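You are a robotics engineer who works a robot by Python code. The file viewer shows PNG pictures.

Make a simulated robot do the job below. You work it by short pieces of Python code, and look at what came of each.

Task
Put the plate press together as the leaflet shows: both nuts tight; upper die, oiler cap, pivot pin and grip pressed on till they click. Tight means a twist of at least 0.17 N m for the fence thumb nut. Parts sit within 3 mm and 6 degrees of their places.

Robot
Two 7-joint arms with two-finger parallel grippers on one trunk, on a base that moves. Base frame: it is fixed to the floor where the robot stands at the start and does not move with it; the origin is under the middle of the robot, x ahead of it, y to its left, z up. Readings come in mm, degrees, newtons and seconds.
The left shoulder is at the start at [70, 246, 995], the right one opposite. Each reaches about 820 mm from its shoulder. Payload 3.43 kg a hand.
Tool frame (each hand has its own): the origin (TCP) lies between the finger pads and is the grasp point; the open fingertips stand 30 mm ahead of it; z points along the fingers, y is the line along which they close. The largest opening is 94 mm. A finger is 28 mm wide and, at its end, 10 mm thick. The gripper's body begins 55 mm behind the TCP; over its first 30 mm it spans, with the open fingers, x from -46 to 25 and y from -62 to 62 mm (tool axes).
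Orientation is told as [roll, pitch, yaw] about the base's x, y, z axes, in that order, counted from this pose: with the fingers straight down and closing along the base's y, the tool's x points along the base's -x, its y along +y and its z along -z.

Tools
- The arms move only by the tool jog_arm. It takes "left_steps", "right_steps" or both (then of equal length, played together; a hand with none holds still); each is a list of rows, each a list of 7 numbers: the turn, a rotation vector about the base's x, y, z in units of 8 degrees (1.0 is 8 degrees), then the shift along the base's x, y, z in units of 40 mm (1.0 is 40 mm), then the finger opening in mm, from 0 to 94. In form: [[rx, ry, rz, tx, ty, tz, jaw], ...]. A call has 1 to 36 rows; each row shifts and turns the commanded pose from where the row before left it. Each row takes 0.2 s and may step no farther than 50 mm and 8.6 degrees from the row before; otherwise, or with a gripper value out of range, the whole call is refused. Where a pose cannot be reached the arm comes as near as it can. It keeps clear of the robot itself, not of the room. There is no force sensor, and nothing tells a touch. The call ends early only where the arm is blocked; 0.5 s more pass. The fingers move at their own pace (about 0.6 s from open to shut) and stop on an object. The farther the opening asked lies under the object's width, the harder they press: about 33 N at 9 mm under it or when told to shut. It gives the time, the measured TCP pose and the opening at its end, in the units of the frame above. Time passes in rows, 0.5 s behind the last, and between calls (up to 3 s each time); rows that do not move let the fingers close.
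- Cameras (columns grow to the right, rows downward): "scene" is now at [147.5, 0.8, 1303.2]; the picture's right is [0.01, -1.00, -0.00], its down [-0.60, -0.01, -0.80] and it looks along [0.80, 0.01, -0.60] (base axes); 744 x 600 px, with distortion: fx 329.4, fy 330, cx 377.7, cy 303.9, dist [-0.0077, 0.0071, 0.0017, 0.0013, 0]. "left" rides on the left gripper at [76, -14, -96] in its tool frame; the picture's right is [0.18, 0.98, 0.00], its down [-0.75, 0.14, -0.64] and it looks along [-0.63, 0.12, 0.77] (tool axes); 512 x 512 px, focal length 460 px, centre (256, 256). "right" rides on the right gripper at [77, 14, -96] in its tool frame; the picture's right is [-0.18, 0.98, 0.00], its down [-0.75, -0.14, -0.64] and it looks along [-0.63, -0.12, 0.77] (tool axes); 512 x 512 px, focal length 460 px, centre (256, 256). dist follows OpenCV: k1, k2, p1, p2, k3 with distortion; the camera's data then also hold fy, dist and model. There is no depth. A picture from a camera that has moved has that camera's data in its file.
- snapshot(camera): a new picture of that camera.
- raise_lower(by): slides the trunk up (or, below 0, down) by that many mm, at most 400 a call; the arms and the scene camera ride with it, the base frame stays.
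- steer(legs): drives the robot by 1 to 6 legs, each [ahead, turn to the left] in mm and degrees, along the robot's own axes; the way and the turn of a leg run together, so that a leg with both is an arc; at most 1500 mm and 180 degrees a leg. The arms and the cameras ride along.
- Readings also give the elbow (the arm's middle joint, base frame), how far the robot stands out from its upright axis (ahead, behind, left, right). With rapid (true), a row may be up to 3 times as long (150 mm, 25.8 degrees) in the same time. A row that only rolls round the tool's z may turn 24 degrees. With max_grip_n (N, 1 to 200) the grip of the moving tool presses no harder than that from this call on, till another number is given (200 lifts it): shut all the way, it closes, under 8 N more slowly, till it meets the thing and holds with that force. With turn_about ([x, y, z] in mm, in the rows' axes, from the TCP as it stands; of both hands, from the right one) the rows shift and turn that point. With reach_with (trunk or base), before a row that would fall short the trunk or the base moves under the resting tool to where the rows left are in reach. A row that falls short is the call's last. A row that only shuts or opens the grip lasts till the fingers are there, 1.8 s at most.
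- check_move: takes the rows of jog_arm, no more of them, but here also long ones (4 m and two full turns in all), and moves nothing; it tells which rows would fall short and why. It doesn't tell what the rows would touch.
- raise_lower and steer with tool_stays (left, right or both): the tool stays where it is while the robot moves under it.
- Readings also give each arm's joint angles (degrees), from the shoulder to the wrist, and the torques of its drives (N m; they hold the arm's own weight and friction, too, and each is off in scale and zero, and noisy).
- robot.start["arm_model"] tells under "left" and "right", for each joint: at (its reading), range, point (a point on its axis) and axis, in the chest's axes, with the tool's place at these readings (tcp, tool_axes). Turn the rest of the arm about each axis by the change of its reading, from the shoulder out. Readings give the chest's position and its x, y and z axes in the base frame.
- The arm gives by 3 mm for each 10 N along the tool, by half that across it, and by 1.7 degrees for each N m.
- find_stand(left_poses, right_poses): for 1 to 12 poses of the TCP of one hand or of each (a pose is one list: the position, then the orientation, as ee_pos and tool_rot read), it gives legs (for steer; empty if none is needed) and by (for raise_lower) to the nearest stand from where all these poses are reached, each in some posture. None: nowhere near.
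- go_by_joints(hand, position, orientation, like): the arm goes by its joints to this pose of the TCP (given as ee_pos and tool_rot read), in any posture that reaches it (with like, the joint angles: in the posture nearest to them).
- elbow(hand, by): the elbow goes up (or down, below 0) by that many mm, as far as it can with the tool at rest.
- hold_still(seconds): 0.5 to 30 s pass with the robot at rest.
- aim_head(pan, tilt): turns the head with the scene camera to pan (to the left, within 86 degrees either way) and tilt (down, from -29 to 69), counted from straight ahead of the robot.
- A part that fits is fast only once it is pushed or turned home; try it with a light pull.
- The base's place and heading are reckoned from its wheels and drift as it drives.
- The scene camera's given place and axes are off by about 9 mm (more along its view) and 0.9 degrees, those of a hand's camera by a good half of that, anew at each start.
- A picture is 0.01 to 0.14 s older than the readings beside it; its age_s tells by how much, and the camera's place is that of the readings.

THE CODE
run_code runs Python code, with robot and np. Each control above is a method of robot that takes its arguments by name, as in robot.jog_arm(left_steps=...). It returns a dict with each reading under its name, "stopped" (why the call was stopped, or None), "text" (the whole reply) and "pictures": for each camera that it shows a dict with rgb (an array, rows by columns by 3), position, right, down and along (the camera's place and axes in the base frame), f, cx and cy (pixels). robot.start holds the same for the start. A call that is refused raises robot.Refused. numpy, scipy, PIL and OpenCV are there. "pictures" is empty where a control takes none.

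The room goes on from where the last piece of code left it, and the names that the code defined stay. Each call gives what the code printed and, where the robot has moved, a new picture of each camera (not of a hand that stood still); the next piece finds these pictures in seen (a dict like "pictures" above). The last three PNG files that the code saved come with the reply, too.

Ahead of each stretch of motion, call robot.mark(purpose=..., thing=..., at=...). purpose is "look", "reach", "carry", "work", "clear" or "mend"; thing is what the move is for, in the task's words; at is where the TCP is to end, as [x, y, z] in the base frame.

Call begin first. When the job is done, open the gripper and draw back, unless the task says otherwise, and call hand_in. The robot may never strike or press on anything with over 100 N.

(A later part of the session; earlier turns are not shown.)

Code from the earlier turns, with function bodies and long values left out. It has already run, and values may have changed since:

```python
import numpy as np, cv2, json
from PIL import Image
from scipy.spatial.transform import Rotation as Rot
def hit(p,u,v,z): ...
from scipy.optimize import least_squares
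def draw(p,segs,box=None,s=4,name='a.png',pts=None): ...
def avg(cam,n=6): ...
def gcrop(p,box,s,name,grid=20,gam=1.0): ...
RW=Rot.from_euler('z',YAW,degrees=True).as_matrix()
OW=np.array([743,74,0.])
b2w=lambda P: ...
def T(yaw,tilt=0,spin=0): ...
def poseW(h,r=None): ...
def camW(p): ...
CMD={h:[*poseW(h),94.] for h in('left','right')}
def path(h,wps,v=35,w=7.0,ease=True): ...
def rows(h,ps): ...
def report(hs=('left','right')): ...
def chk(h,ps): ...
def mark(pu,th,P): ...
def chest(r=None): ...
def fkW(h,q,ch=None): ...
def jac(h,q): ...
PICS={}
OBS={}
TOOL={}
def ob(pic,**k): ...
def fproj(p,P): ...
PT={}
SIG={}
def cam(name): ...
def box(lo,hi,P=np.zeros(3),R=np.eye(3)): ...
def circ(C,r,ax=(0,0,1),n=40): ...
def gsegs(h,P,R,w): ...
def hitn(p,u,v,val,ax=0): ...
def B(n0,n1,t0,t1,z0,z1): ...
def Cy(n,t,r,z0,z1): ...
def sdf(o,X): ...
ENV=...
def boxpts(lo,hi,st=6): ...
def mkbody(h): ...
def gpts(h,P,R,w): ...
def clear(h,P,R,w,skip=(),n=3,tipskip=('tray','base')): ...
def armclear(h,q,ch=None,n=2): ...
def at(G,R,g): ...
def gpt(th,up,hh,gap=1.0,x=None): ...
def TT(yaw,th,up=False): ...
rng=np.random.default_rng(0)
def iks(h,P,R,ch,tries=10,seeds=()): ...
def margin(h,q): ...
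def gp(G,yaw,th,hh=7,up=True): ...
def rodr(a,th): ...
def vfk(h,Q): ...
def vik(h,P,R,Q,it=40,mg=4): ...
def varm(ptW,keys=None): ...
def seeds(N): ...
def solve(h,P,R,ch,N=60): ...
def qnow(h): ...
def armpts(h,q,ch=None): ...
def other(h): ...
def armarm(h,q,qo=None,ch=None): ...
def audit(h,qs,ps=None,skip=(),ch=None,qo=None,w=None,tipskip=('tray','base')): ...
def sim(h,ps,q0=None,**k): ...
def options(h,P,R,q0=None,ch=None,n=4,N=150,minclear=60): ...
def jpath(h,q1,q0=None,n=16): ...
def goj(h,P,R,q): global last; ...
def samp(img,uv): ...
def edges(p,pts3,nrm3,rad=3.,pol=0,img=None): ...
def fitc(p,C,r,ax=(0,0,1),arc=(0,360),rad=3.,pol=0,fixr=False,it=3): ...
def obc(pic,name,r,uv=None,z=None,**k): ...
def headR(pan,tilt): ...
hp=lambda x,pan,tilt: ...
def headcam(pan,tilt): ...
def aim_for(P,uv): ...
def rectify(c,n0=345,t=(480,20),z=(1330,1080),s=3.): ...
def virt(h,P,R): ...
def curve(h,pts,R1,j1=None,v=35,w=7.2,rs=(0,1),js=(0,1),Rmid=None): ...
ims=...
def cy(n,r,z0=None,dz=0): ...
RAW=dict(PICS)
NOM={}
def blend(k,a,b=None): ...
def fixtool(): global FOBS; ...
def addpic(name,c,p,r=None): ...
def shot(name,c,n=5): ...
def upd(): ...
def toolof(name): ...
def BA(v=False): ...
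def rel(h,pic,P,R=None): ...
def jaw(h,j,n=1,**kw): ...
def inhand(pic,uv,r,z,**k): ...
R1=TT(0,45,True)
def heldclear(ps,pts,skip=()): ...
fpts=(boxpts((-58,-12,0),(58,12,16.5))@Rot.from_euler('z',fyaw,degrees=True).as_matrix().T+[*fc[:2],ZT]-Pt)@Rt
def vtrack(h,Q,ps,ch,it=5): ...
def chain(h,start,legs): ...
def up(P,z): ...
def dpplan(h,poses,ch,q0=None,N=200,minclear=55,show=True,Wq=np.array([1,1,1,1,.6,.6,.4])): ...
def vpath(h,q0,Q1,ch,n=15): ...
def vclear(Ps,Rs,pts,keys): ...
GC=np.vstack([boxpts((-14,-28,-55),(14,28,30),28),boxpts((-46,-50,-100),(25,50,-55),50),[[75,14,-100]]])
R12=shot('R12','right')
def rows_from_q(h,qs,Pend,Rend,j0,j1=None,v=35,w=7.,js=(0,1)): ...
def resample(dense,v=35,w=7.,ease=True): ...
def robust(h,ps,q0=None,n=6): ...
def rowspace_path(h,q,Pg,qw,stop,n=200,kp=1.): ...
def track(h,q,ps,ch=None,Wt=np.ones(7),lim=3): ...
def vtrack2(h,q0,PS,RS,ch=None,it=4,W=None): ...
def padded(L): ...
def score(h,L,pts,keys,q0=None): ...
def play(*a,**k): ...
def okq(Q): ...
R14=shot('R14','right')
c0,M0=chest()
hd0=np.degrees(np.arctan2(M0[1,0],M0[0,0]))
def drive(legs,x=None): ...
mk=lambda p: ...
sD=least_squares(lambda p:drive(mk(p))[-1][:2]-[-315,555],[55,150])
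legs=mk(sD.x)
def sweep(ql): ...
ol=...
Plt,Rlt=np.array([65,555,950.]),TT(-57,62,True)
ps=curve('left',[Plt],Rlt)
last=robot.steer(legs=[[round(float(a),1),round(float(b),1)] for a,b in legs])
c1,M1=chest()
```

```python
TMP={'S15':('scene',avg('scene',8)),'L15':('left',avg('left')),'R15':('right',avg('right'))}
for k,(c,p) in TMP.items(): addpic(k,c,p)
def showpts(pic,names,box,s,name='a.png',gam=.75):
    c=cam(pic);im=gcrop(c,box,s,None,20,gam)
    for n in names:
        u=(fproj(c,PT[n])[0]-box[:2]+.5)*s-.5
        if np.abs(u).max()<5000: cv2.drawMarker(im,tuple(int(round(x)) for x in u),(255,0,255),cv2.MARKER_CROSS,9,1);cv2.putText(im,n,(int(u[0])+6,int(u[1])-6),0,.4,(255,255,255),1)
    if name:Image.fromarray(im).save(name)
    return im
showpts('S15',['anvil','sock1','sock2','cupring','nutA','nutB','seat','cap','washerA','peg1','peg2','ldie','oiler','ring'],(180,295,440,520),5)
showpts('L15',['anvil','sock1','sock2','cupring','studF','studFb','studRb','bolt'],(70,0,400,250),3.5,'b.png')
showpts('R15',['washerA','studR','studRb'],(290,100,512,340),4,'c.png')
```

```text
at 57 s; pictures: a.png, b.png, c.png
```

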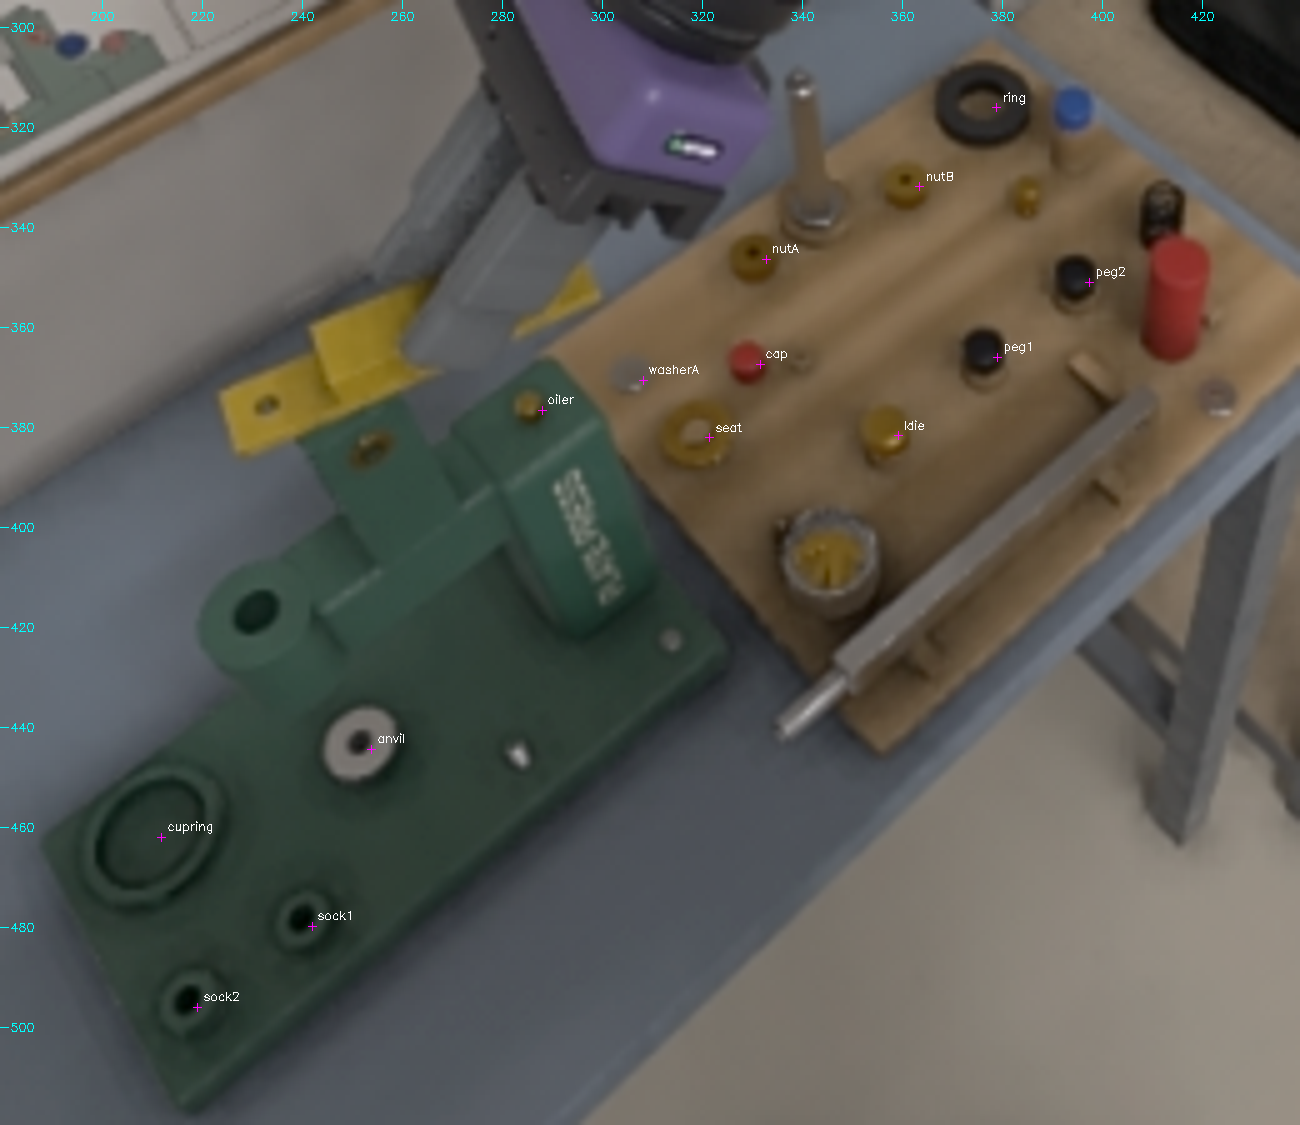

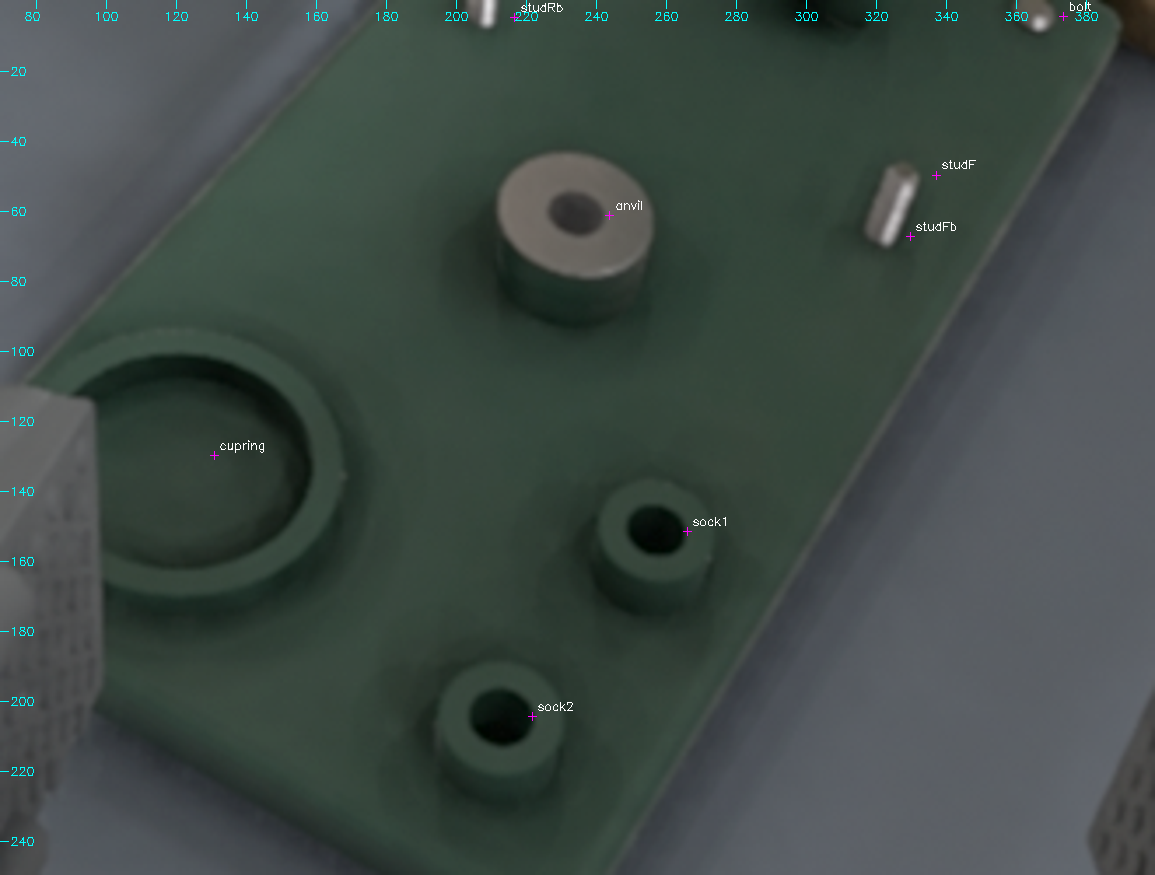

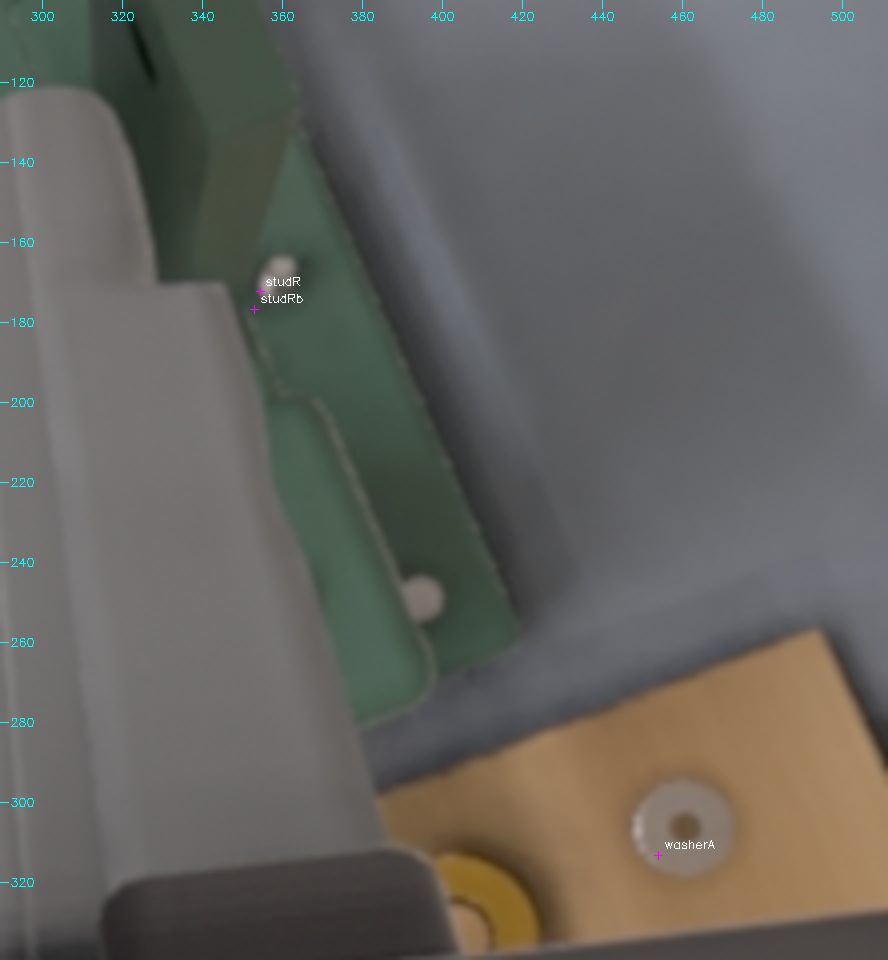

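```python
obc('S15','anvil',14.3,(251.5,443));obc('S15','sock1',5,(239.8,478.3));obc('S15','sock2',5,(216.8,494.6));obc('S15','cupring',22,(209.7,461),arc=(-70,70))
ob('S15',nutA=(330.2,345.2),nutB=(360.7,330.5),cap=(329,366.2),seat=(318.7,380.8),washerA=(305.6,369.4),ring=(376.3,314.5),oiler=(285.3,375.8),ramtip=(339.3,309.6),grip=(415.7,347),udie=(385.3,332.6))
obc('L15','anvil',14.3,(234,60.5));obc('L15','sock1',5,(257,151));obc('L15','sock2',5,(212.5,204.5));obc('L15','cupring',22,(121,130),arc=(-140,0));ob('L15',studF=(327.6,48.8),studFb=(321.2,66.4))
obc('R15','washerA',3.3,(460.6,306.2));ob('R15',studR=(360,166.7))
def rereg(names):
    global RW,OW
    def f(x):
        Rz=Rot.from_euler('z',x[2],degrees=True).as_matrix();o=np.array([160,400,0.])
        return np.concatenate([fproj(cam(k),Rz@(PT[n]-o)+o+[x[0],x[1],0])[0]-OBS[n][k] for k in names for n in OBS if k in OBS[n] and n in PT])
    s=least_squares(f,np.zeros(3),loss='soft_l1');x=s.x;print('drift',np.round(x,2).tolist(),'rms',np.sqrt((s.fun**2).mean()).round(2))
    Rz=Rot.from_euler('z',x[2],degrees=True).as_matrix();o=np.array([160,400,0.]);OW=OW+RW@(o+[x[0],x[1],0]-Rz@o);RW=RW@Rz
    for h in CMD: CMD[h]=[*poseW(h),CMD[h][2]]
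    for k in names: addpic(k,*TMP[k])
rereg(list(TMP))
obc('R12','nutA',3.1);obc('R12','nutB',3.1);obc('R14','washerA',3.3);obc('R12','cap',9,arc=(-60,200))
ob('R14',studR=(327.3,91.5))
gcrop(R12,(440,90,512,170),10,'a.png',10);gcrop(R14,(305,70,345,110),14,'b.png',10)
del OBS['studR']['R14']
BA(True)
```

```text
S15 anvil [251.5 443.1] [168.4 498.  835.6] r 14.23 res 0.01
S15 sock1 [239.8 478.2] [124.4 547.7 833.6] r 4.84 res 0.0
S15 sock2 [217.  494.6] [128.1 592.9 833.6] r 4.81 res 0.0
S15 cupring [209.7 461. ] [198.  578.1 828.6] r 21.62 res 0.0
L15 anvil [234.3  60.7] [167.7 499.1 835.6] r 14.29 res 0.01
L15 sock1 [257.  151.1] [123.5 548.8 833.6] r 5.06 res 0.02
L15 sock2 [212.8 204.4] [127.3 593.9 833.6] r 5.11 res 0.01
L15 cupring [121.1 130.8] [197.4 579.5 828.6] r 21.66 res 0.02
R15 washerA [460.9 306.5] [250.8 310.3 813.8] r 3.11 res 0.0
drift [5.83, 2.98, 0.48] rms 0.45
R12 nutA [408.7 117.1] [251.4 221.1 826.9] r 3.05 res 0.0
R12 nutB [411.9 274. ] [232.1 131.4 826.9] r 3.0 res 0.01
R14 washerA [399.5 242.4] [243.6 306.6 813.8] r 3.02 res 0.01
R12 cap [315.6  75.2] [204.9 261.1 825.1] r 8.69 res 0.17
scene [1.22, -0.05, 0.28, 4.66, -5.6, 14.72] [0.11, 0.12, 0.1, 1.48, 1.24, 1.01]
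left [-0.19, 0.01, -0.21, 1.34, 1.14, 0.26] [0.19, 0.21, 0.14, 0.62, 0.72, 0.81]
right [0.02, -0.37, -0.19, 4.53, 2.8, 9.98] [0.11, 0.09, 0.1, 0.28, 0.56, 0.73]
finger [-0.2  0.8 -0.6] cost 33.6
outliers [('S5', 'spring', array([ 1.2, -0.8])), ('R5', 'peg1', array([-0.3,  1.4])), ('fR6', 'finger', array([-0. , -1.7]))]
fh2 [161.3 131.2 816.6] +- [0.4 0.5 0.8] 6
fh1 [168.  223.  816.6] +- [0.4 0.4 0.8] 6
washerA [243.7 306.8 813.4] +- [0.7 0.4 1.4] 7
seat [188.6 304.2 824.8] +- [0.7 0.5 1.4] 5
cap [204.2 261.7 824.8] +- [0.4 0.4 0.9] 7
nutA [251.  221.1 827. ] +- [0.5 0.4 1. ] 7
wpeg [188.9 240.1 821.5] +- [0.4 0.5 1. ] 3
ldie [122.7 240.8 835.3] +- [0.6 0.6 1.3] 5
peg1 [122.1 176.6 834.5] +- [0.6 0.6 1.3] 5
peg2 [122.2 112.3 834.5] +- [0.6 0.7 1.3] 4
bolt [114.7 373.8 823.1] +- [0.6 0.7 1.3] 5
fc1 [156.9 235.8 816. ] +- [0.4 0.4 0.9] 4
fc2 [180.7 233.8 816.3] +- [0.4 0.5 0.9] 4
fb1 [154.8 204.2 828.2] +- [0.4 0.4 0.9] 5
fb2 [178.3 202.  828.8] +- [0.4 0.4 0.9] 5
fb3 [151.  152.4 828.7] +- [0.4 0.5 1. ] 4
fb4 [174.3 150.3 829.9] +- [0.4 0.5 1. ] 4
nutB [231.8 131.5 827. ] +- [0.5 0.5 1. ] 6
udie [182.8  87.5 824.1] +- [ 4.1  4.5 10.4] 3
ring [248.9  58.2 819.2] +- [3.2 2.8 5.6] 4
ramtip [256.9 175.4 927.7] +- [3.  1.1 3.8] 4
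grip [ 71.4  93.8 880.3] +- [0.9 1.9 3.8] 4
spring [116.   52.7 847.6] +- [1.6 3.2 5.7] 3
anvil [162.8 495.6 835.4] +- [0.5 0.4 0.9] 8
studF [116.6 449.7 837.2] +- [0.5 0.6 1. ] 4
oiler [162.5 379.8 973. ] +- [2.1 0.4 3.2] 5
cl1 [ 153.6  421.1 1050.5] +- [4.2 1.1 4.9] 3
cl2 [ 178.9  421.6 1047.7] +- [5.7 1.3 5.8] 3
sock1 [119.1 545.8 833.4] +- [0.4 0.5 0.9] 5
sock2 [123.3 590.9 833.4] +- [0.4 0.5 0.9] 5
cupring [193.5 575.7 828.2] +- [0.9 0.7 1.6] 5
studR [208.7 449.4 837.2] +- [0.5 0.7 1. ] 3
studFb [116.6 449.7 821.3] +- [0.5 0.6 1. ] 4
studRb [208.7 449.4 821.3] +- [0.5 0.7 1. ] 2
at 57 s; pictures: a.png, b.png
```

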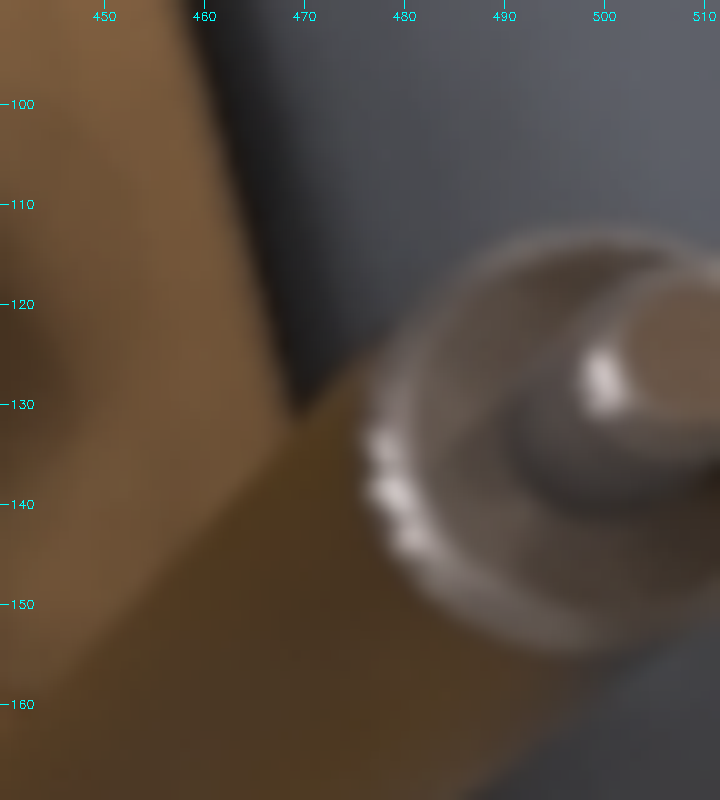

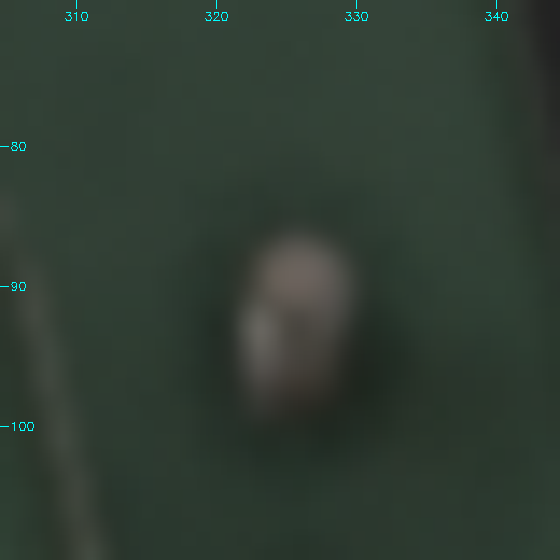

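```python
ob('R14',studR=(326,89.6),studRb=(325.2,95.8));ob('R12',ramtip=(509,124.6));BA()
print(PT['studF'],PT['studR'],PT['ramtip'])
def search(h,gen,pts,keys,N=300,show=4,gmin=14,q0=None):
    L=[gen() for i in range(N)];sc=score(h,L,pts,keys,q0);QQ=sc['QQ'];body=np.maximum(0,(-8-QQ[:,:,1])*(QQ[:,:,0]<125)).max(1)
    J=sc['n']+50*(sc['err']>1.5)+np.maximum(0,sc['step']-13)+np.maximum(0,12-sc['mg'])+np.maximum(0,30-sc['arm'])*.5+2*np.maximum(0,gmin-sc['grip'])+body
    I=np.argsort(J)
    for i in I[:show]:print(i,round(J[i]),{k:np.round(v[i]).astype(int).tolist() for k,v in sc.items() if k!='QQ'},'min|q6|',int(np.abs(QQ[i,:,5]).min()))
    return [L[i] for i in I[:8]]
Ppre=np.array([46,436,890.])
def gen():
    via=[(rng.uniform(20,90),rng.uniform(350,430),rng.uniform(940,1100))]
    Rm=[Rot.from_rotvec(np.radians([rng.uniform(-10,45),rng.uniform(-45,10),0])).as_matrix()@TT(rng.uniform(10,70),0,True)] if rng.random()<.8 else None
    return curve('right',via+[Ppre],R1,rs=(rng.uniform(0,.4)*rng.integers(2),rng.uniform(.6,1)),Rmid=Rm)
LL=search('right',gen,np.vstack([GC,fpts[::10]]),['col','arm','clevis','lever','cup','boss','oiler','studF'])
ps=LL[0];sim('right',ps,w=24);heldclear(ps,fpts);chk('right',ps);print([np.round(p[0]).astype(int).tolist() for p in ps[::2]])
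```

```text
scene [1.2, -0.05, 0.26, 4.65, -5.85, 14.61] [0.11, 0.12, 0.1, 1.47, 1.21, 1.0]
left [-0.15, 0.03, -0.21, 1.28, 1.35, 0.27] [0.19, 0.21, 0.14, 0.61, 0.71, 0.81]
right [0.06, -0.37, -0.21, 4.56, 3.03, 10.02] [0.1, 0.09, 0.09, 0.27, 0.53, 0.73]
finger [-0.2  0.7 -0.8] cost 35.0
outliers [('S5', 'spring', array([ 1.2, -0.8])), ('R5', 'peg1', array([-0.3,  1.4])), ('fR6', 'finger', array([ 0. , -1.8]))]
[116.6 449.7 837.2] [208.6 449.5 837.2] [255.2 176.2 930.2]
257 34 {'err': 0, 'mg': 3, 'step': 18, 'arm': 156, 'grip': 19, 'n': 21, 'q': [105, -2, 31, 127, -1, 83, 127]} min|q6| 2
205 38 {'err': 0, 'mg': 3, 'step': 19, 'arm': 157, 'grip': 20, 'n': 17, 'q': [113, -15, 27, 127, 6, 76, 143]} min|q6| 6
3 43 {'err': 0, 'mg': 3, 'step': 18, 'arm': 139, 'grip': 17, 'n': 21, 'q': [114, -16, 27, 127, 6, 75, 145]} min|q6| 0
44 44 {'err': 0, 'mg': 3, 'step': 18, 'arm': 152, 'grip': 19, 'n': 18, 'q': [115, -20, 26, 127, 8, 73, 149]} min|q6| 0
 arm [(156, 'clevis', 9), (181, 'lever', 20), (185, 'col', 20)] grip [(34.4, 'clevis*', 0), (42.7, 'lever*', 18), (55.1, 'studF*', 20), (60.9, 'bench*', 20)] arms 106 jmargin 3 end q [106, -2, 31, 127, -1, 83, 127]
 held [(16.1, 'clevis', 0), (18.2, 'col', 19), (19.0, 'studF', 20), (34.8, 'base', 20)]
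every row is in reach
[[101, 386, 1097], [72, 387, 1063], [58, 387, 1043], [47, 387, 1024], [38, 387, 1006], [32, 387, 988], [28, 388, 970], [25, 388, 953], [25, 389, 936], [34, 411, 909], [46, 436, 890]]
at 57 s; pictures: scene
```

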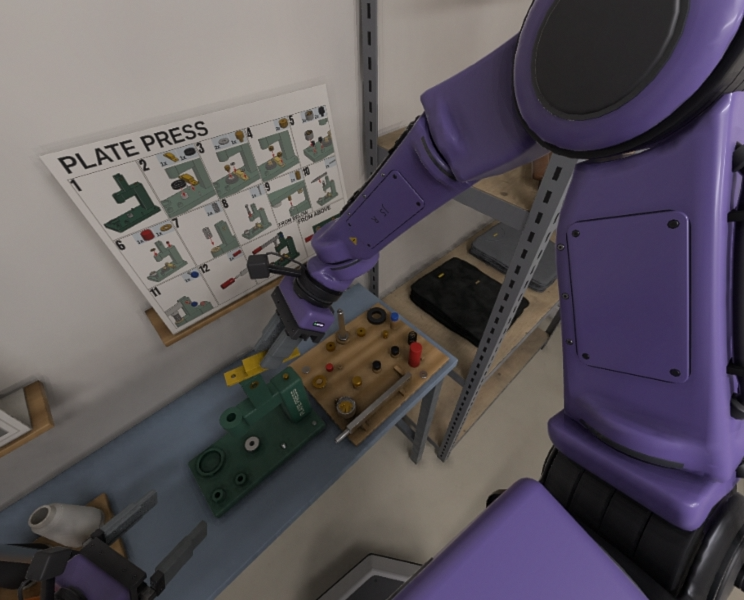

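```python
mark('carry','fence',[135,450,855])
play(right=ps)
R16=shot('R16','right');L16=shot('L16','left')
showpts('R16',['anvil','sock1','studF','studFb','bolt','studR'],(0,0,512,370),2.6)
```

```text
["right joints allow a turn about the tool's z of: [160.0, -50.0]"]
right P [ 46.7 435.4 888.6] err [ 0.7 -0.6 -1.4] rot err [ 0.1  0.1 -0. ] jaw 23.1 elbow [   1.1  283.1 1307.6] q [105.8, -2.2, 30.8, 126.9, -0.6, 82.9, 128.1]
at 61 s; pictures: scene, right, a.png
```

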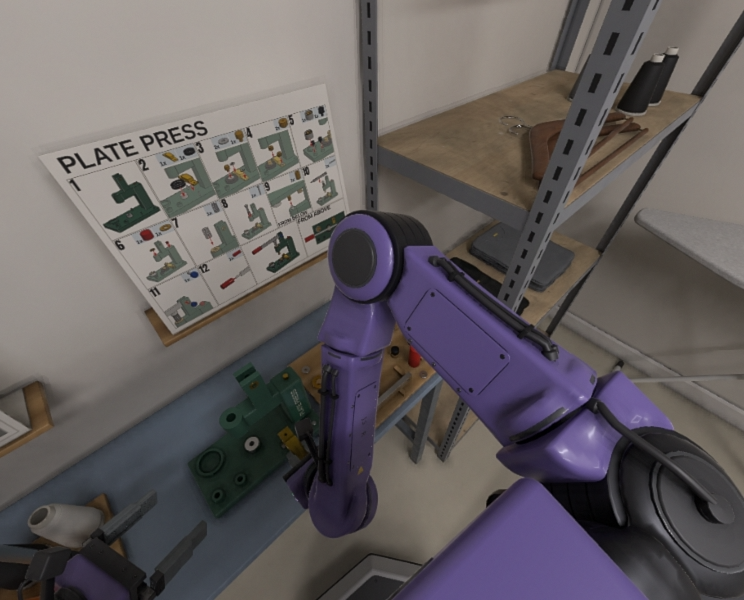

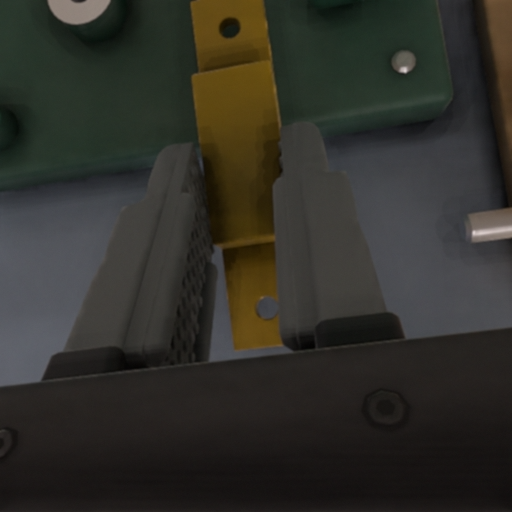

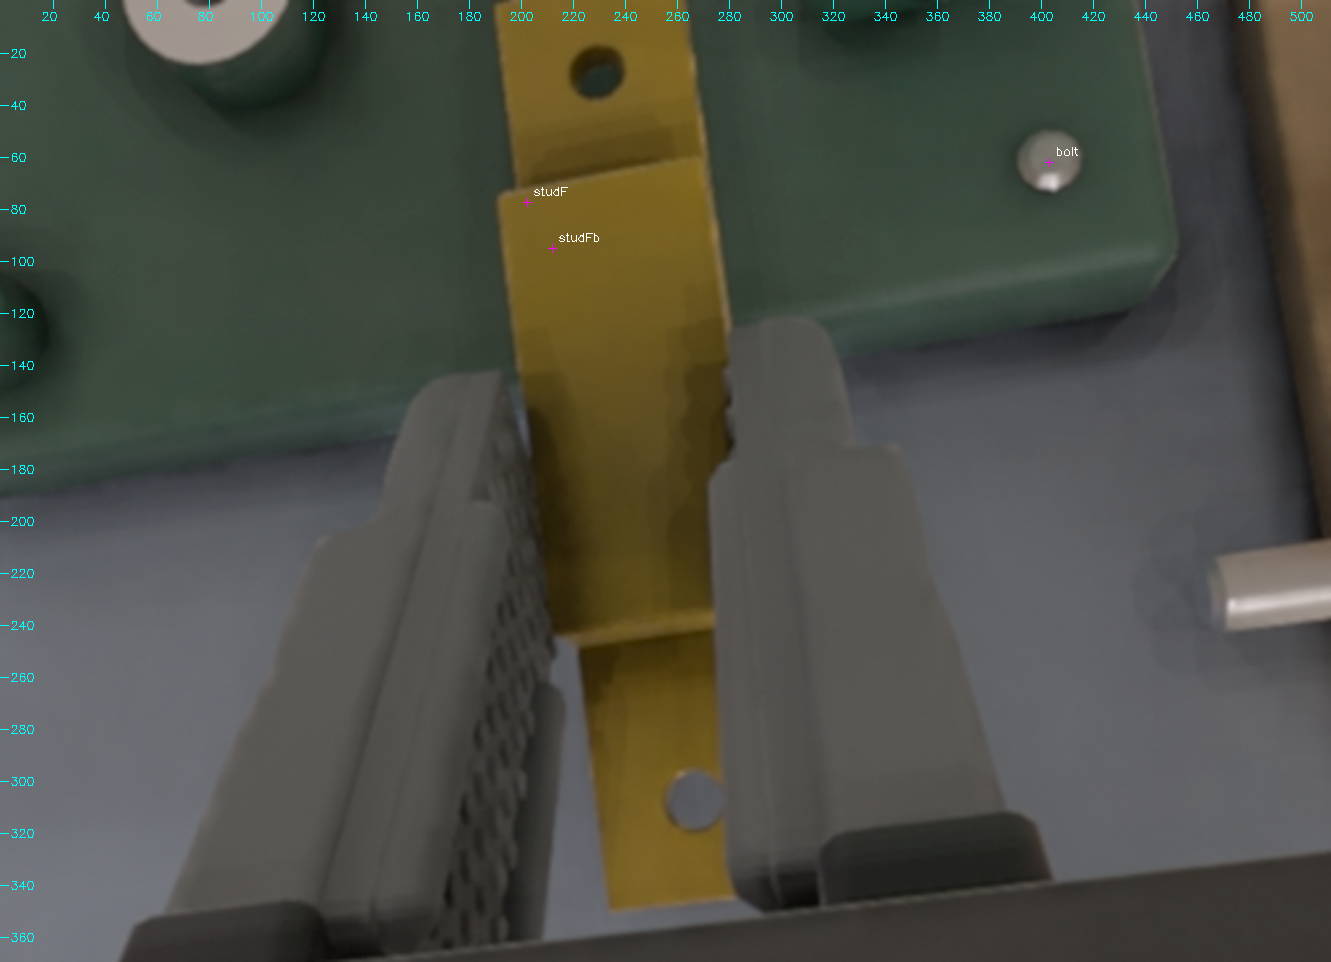

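```python
h1,uv1,_=inhand('R11',(229,27),3.45,PT['fh1'][2]);h2,uv2,_=inhand('R11',(266,308),3.45,PT['fh1'][2],arc=(60,300),fixr=True)
Rt=toolof('R11')[1];d=Rt@(h1-h2);ds=PT['studR']-PT['studF']
Rpl=Rot.from_euler('z',np.arctan2(ds[1],ds[0])-np.arctan2(d[1],d[0])).as_matrix()@Rt
mid=(PT['studR']+PT['studF'])/2;TAB=4.4
Ph=at([mid[0],mid[1],mid[2]+TAB+3],Rpl,(h1+h2)/2);print(Ph,clear('right',Ph,Rpl,24,n=4))
ps=curve('right',[(95,448,882),Ph],Rpl,v=25);sim('right',ps,w=24,skip=('studF',));heldclear(ps,fpts);chk('right',ps)
play(right=ps)
R17=shot('R17','right');L17=shot('L17','left')
showpts('R17',['anvil','sock1','studF','studFb','bolt','studR'],(0,0,512,370),2.6)
showpts('L17',['anvil','sock1','studF','studFb','bolt','studR'],(160,0,400,150),5,'b.png')
```

```text
[135.2 449.6 874.4] [(9.9, 'clevis'), (14.8, 'anvil*'), (15.6, 'col*'), (24.8, 'boss*')]
 arm [(87, 'clevis', 4), (100, 'arm', 4), (102, 'col', 4)] grip [(9.9, 'clevis', 4), (14.8, 'anvil*', 4), (15.5, 'col*', 3), (24.8, 'boss*', 4)] arms 85 jmargin 21 end q [102, 0, 33, 110, 8, 68, 122]
 held [(3.2, 'studF', 4), (3.2, 'studR', 4), (19.1, 'base', 4), (20.6, 'anvil', 4)]
every row is in reach
["right joints allow a turn about the tool's z of: [160.0, -60.0]"]
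right P [137.3 448.5 874. ] err [ 2.1 -1.1 -0.4] rot err [ 0.2 -0.1  0.3] jaw 23.1 elbow [   2.3  269.2 1291.8] q [102.8, 0.1, 33.3, 110.3, 7.9, 67.7, 122.1]
at 63 s; pictures: scene, right, a.png, b.png
```

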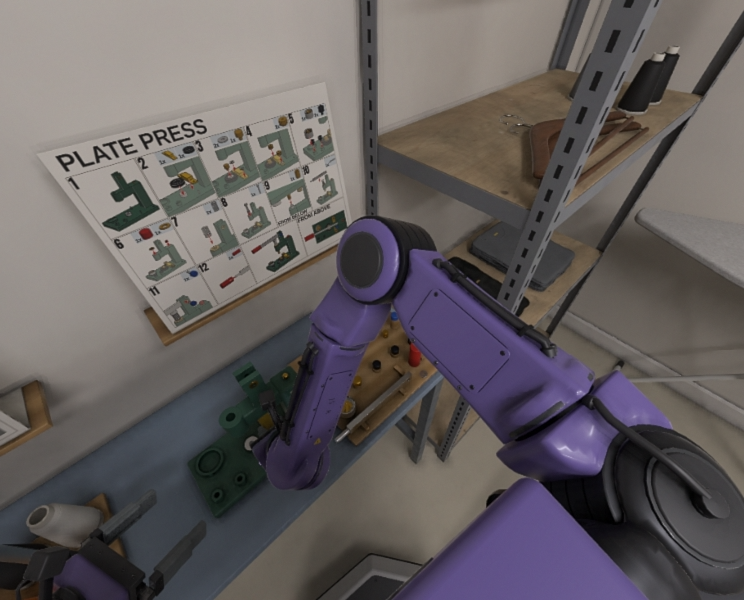

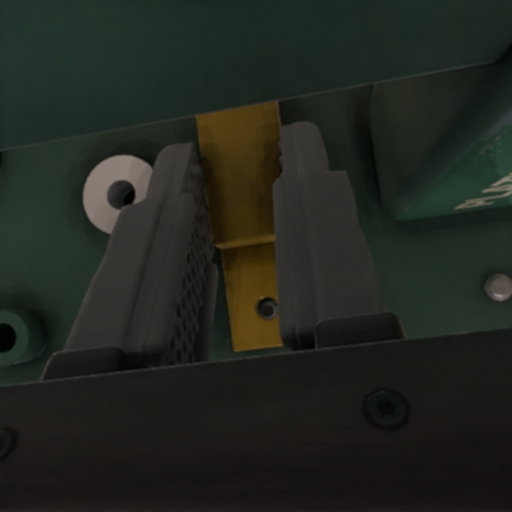

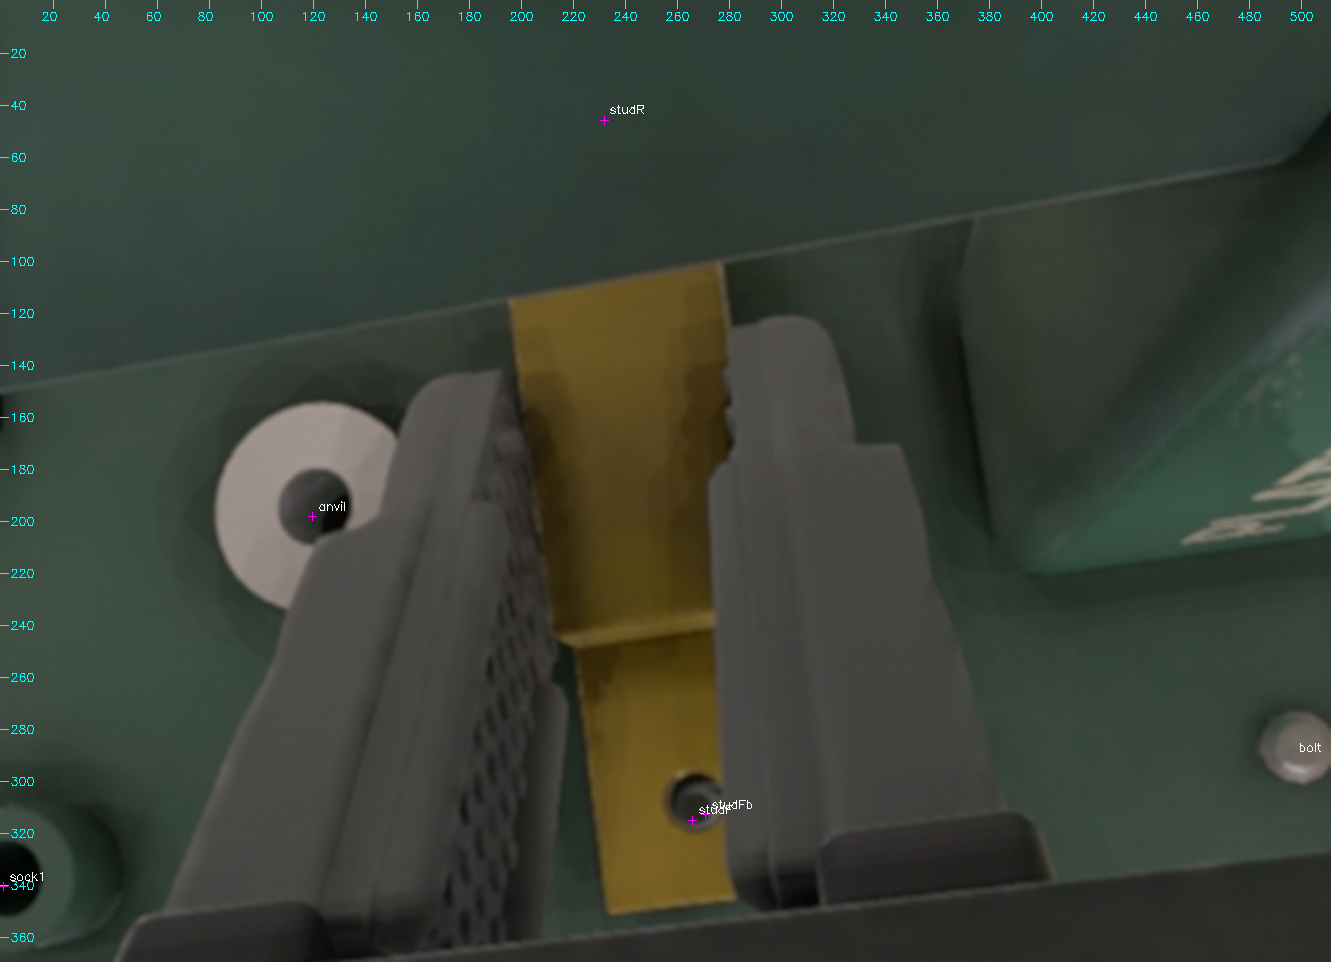

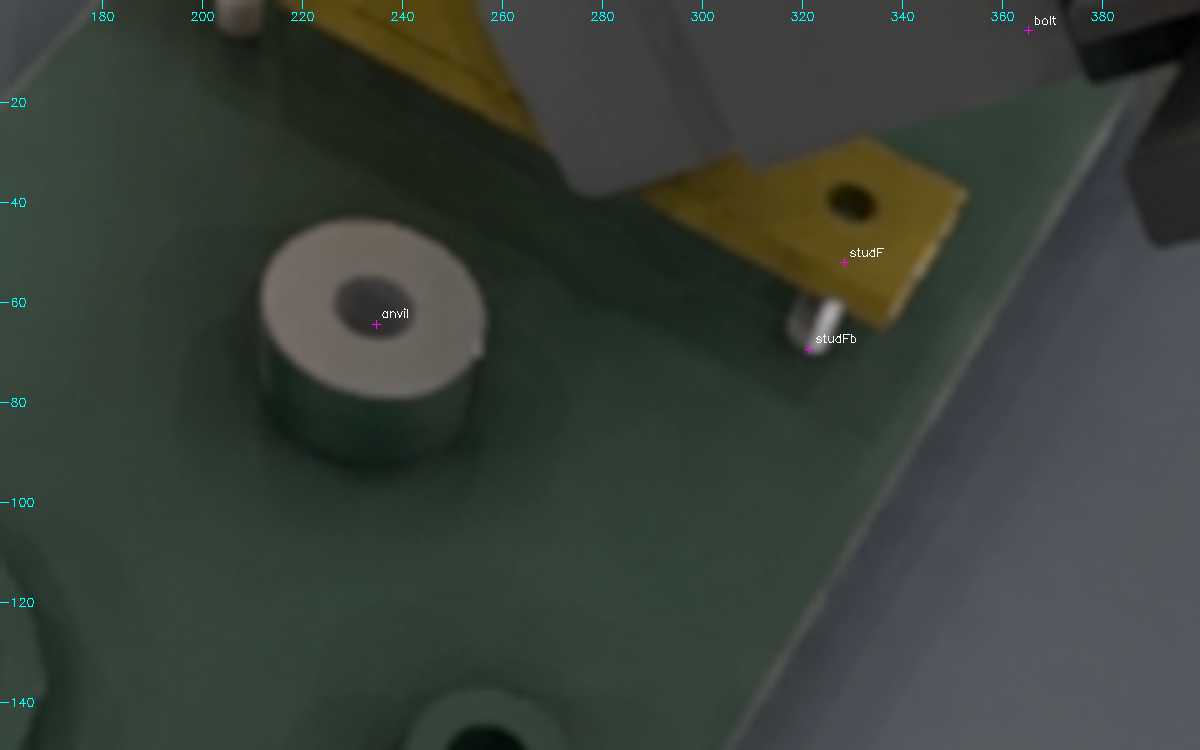

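```python
def blend(k,a):
    c,p=RAW[k]
    if c=='scene': return (c,p)
    P,R,w=TOOL[k][c];p=dict(p);Mr=np.array([p['right'],p['down'],p['along']]).T;Mt=R@NOM[c][1];Pt_=P+R@NOM[c][0]
    if a==1: pos,M=Pt_,Rot.from_matrix(Mt).as_matrix()
    else:
        pos=(p['position']+Pt_)/2;M=Rot.from_matrix(np.array([Mr,Mt])).mean().as_matrix()
        if k in FREE: Pc,Rc,_=TOOL[k]['cmd'][c];pos=.6*pos+.4*(Pc+M@NOM[c][1].T@NOM[c][0])
    p['position']=pos;p['right'],p['down'],p['along']=M.T;return (c,p)
FREE={'R10','R16','R17'}
def shot(name,c,n=5,free=True):
    p=avg(c,n)
    if free and c!='scene' and np.linalg.norm(poseW(c)[0]-CMD[c][0])<3.5: FREE.add(name)
    addpic(name,c,p);return p
for k in FREE:PICS[k]=blend(k,.5)
obc('R17','anvil',14.3,(120.5,194.5),arc=(10,150),fixr=True);obc('R17','anvil',5.1,(121,194.5),arc=(-70,170));obc('R17','sock1',5,(1,337.5),arc=(-170,-10),fixr=True)
obc('R17','bolt',5.5,(499,287));obc('R16','bolt',5.5,(403.4,61));obc('R16','anvil',14.3,(78,-8),arc=(120,240),fixr=True)
ims=[gcrop(R17,(246,288,286,328),14,None,10,.55),gcrop(R16,(246,288,286,328),14,None,10,.55)]
Image.fromarray(np.hstack(ims)).save('a.png')
```

```text
R17 anvil [121.1 194.3] [163.2 495.4 835.4] r 14.3 res 0.04
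R17 anvil [120.7 194.4] [163.2 495.6 835.4] r 5.2 res 0.01
R17 sock1 [  2.7 337.5] [119.1 545.6 833.4] r 5 res 0.18
Traceback (most recent call last):
  File "code79", line 18, in <module>
    obc('R17','bolt',5.5,(499,287));obc('R16','bolt',5.5,(403.4,61));obc('R16','anvil',14.3,(78,-8),arc=(120,240),fixr=True)
    ~~~^^^^^^^^^^^^^^^^^^^^^^^^^^^^
  File "code31", line 26, in obc
    C,r,e=fitc(p,C,r,**k);uv=fproj(p,C)[0];OBS.setdefault(name,{})[pic]=uv;print(pic,name,uv,C,'r',round(r,2),'res',round(e,2));return C,r
          ~~~~^^^^^^^^^^^
  File "code31", line 22, in fitc
    s=least_squares(lambda x:np.r_[f(x),x[2]*1e-3],np.zeros(3),loss='cauchy',f_scale=.35);C=C+s.x[0]*u+s.x[1]*v;r=r+(0 if fixr else s.x[2])
ValueError: Residuals are not finite in the initial point.
at 63 s; pictures: none, as the robot has not moved
```

```python
obc('R17','bolt',4.8,(499,287),rad=4);obc('R16','bolt',4.8,(403.4,61),rad=4);obc('R16','anvil',14.3,(78,-8),arc=(120,240),fixr=True)
ims=[gcrop(R17,(246,288,286,328),14,None,10,.55),gcrop(R16,(246,288,286,328),14,None,10,.55)]
Image.fromarray(np.hstack(ims)).save('a.png')
```

```text
R17 bolt [498.9 286.7] [115.  373.4 823.2] r 4.47 res 0.01
R16 bolt [403.1  61.1] [114.8 374.2 823.2] r 4.44 res 0.02
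R16 anvil [ 79.5 -10.1] [163.7 496.5 835.4] r 14.3 res 0.02
at 63 s; pictures: a.png
```

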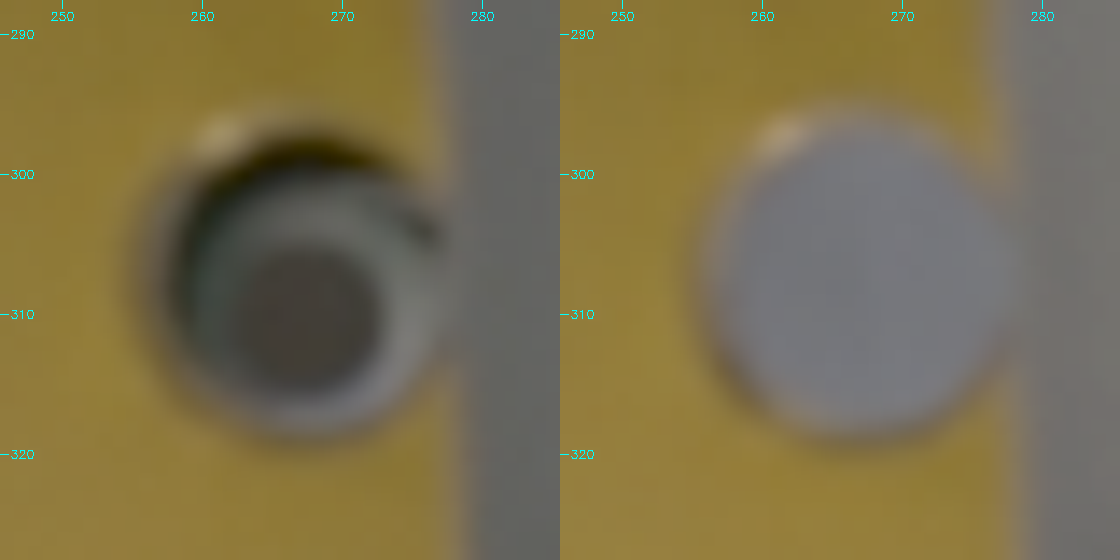

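```python
obc('R17','studF',1.9,(267.2,310.4),rad=2);SIG['studF']=1;SIG['bolt']=1.5;BA()
P,R=toolof('R17');print(P,CMD['right'][0],np.degrees(Rot.from_matrix(R@CMD['right'][1].T).as_rotvec()).round(2).tolist())
h1,uv1,_=inhand('R11',(229,27),3.45,PT['fh1'][2]);h2,uv2,_=inhand('R11',(266,308),3.45,PT['fh1'][2],arc=(60,300),fixr=True)
for n,hh in(('studR',h1),('studF',h2)):print(n,np.round(PT[n],2).tolist(),'hole - stud',np.round(P+R@hh-PT[n],2).tolist())
```

```text
R17 studF [267.5 310.4] [117.1 449.5 837.2] r 1.79 res 0.01
scene [1.19, -0.03, 0.27, 4.44, -6.04, 14.74] [0.11, 0.12, 0.09, 1.38, 1.2, 0.97]
left [-0.1, -0.01, -0.22, 1.4, 1.5, 0.34] [0.16, 0.17, 0.13, 0.52, 0.64, 0.75]
right [0.07, -0.38, -0.15, 4.56, 3.07, 10.15] [0.09, 0.08, 0.08, 0.25, 0.49, 0.63]
finger [-0.2  0.7 -0.9] cost 40.5
outliers [('R5', 'peg1', array([-0.4,  1.4])), ('fR6', 'finger', array([ 0., -2.]))]
[136.2 449.2 874.3] [135.2 449.6 874.4] [0.17, -0.1, 0.27]
studR [208.71, 449.37, 837.32] hole - stud [0.68, -0.01, 7.43]
studF [116.74, 449.65, 837.32] hole - stud [0.94, -0.4, 7.27]
at 63 s; pictures: none, as the robot has not moved
```

```python
def rz(a): return Rot.from_euler('z',a,degrees=True).as_matrix()
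Pc,Rc,_=CMD['right'];Rc=rz(-.25)@Rc;Pc=Pc+[-.85,.32,0]
play(right=[(Pc+[0,0,-.5],Rc,0),(Pc+[0,0,-2],Rc,0),(Pc+[0,0,-5],Rc,0),(Pc+[0,0,-9],Rc,0)])
R18=shot('R18','right');L18=shot('L18','left')
def side(ims,name='a.png'):
    H=max(i.shape[0] for i in ims);Image.fromarray(np.hstack([np.pad(i,((0,H-i.shape[0]),(0,0),(0,0))) for i in ims])).save(name)
side([gcrop(R18,(206,228,326,358),5,None,20,.55),gcrop(L18,(200,0,370,110),5,None,20,.6)])
```

```text
["right joints allow a turn about the tool's z of: [160.0, -60.0]"]
right P [136.1 450.2 866.8] err [1.7 0.2 1.4] rot err [ 0.1 -0.2  0. ] jaw 23.1 elbow [   0.4  273.5 1286.9] q [101.2, -0.5, 32.9, 109.0, 7.4, 68.2, 122.5]
at 64 s; pictures: scene, right, a.png
```

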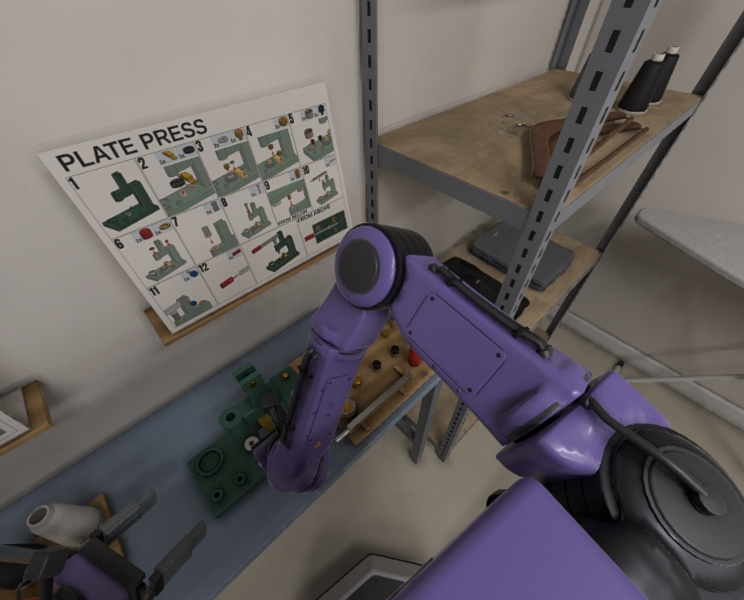

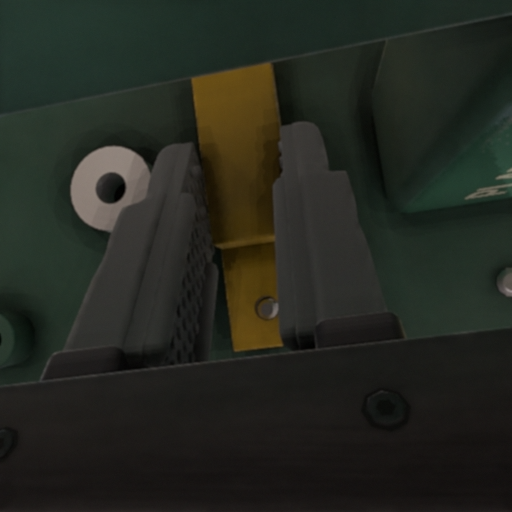

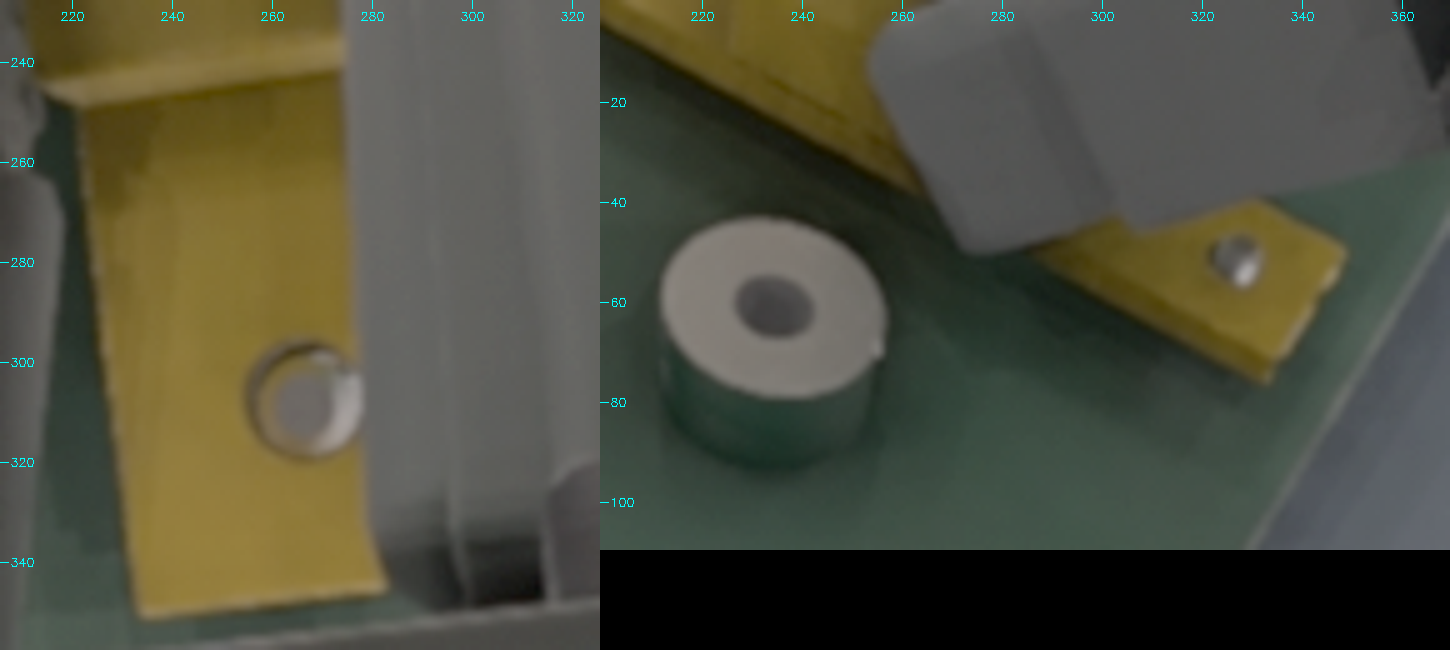

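```python
Pc,Rc,_=CMD['right']
play(right=[(Pc+[0,0,-4],Rc,0),(Pc+[0,0,-8],Rc,0),(Pc+[0,0,-10.5],Rc,0),(Pc+[0,0,-10.5],Rc,0),(Pc+[0,0,-10.5],Rc,29)])
R19=shot('R19','right');L19=shot('L19','left')
side([gcrop(R19,(150,0,350,360),2.6,None,20,.6),gcrop(L19,(180,0,370,110),5,None,20,.6)])
c=cam('R6')
for z in(820,823,826):
    print(z,fitc(c,hit(c,123,262,z),25,arc=(-40,100),rad=4),fitc(c,hit(c,123,262,z),14,arc=(-60,30),rad=3))
Image.fromarray(np.hstack([draw(cam(k),[circ([249,58,z],r) for z in(812.2,822) for r in(14.7,27)],b,s,None) for k,b,s in(('R6',(85,215,175,305),7),('S5',(520,385,565,430),14))])).point(lambda v:255*(v/255)**.6).save('b.png')
```

```text
["right joints allow a turn about the tool's z of: [160.0, -60.0]"]
right P [133.5 449.  854.1] err [-0.8 -1.  -0.8] rot err [ 0.  -0.1 -0.2] jaw 29.3 elbow [   6.8  272.3 1274.8] q [99.3, -0.9, 32.3, 107.5, 6.1, 68.6, 123.0]
820 (array([248.6,  58.9, 820. ]), np.float64(28.26749175547142), 0.08221717525085993) (array([248.8,  58.2, 820. ]), np.float64(14.175791072603294), 0.006356260952443334)
823 (array([247. ,  60.5, 823. ]), np.float64(28.102448309652093), 0.08827062365878394) (array([247.5,  59.6, 823. ]), np.float64(13.821871272432567), 0.006100014483644686)
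826 (array([245.4,  61.9, 826. ]), np.float64(27.854758717122568), 0.13735189050531152) (array([245.9,  61. , 826. ]), np.float64(13.713723293146199), 0.0061629094522363025)
at 65 s; pictures: scene, right, a.png, b.png
```

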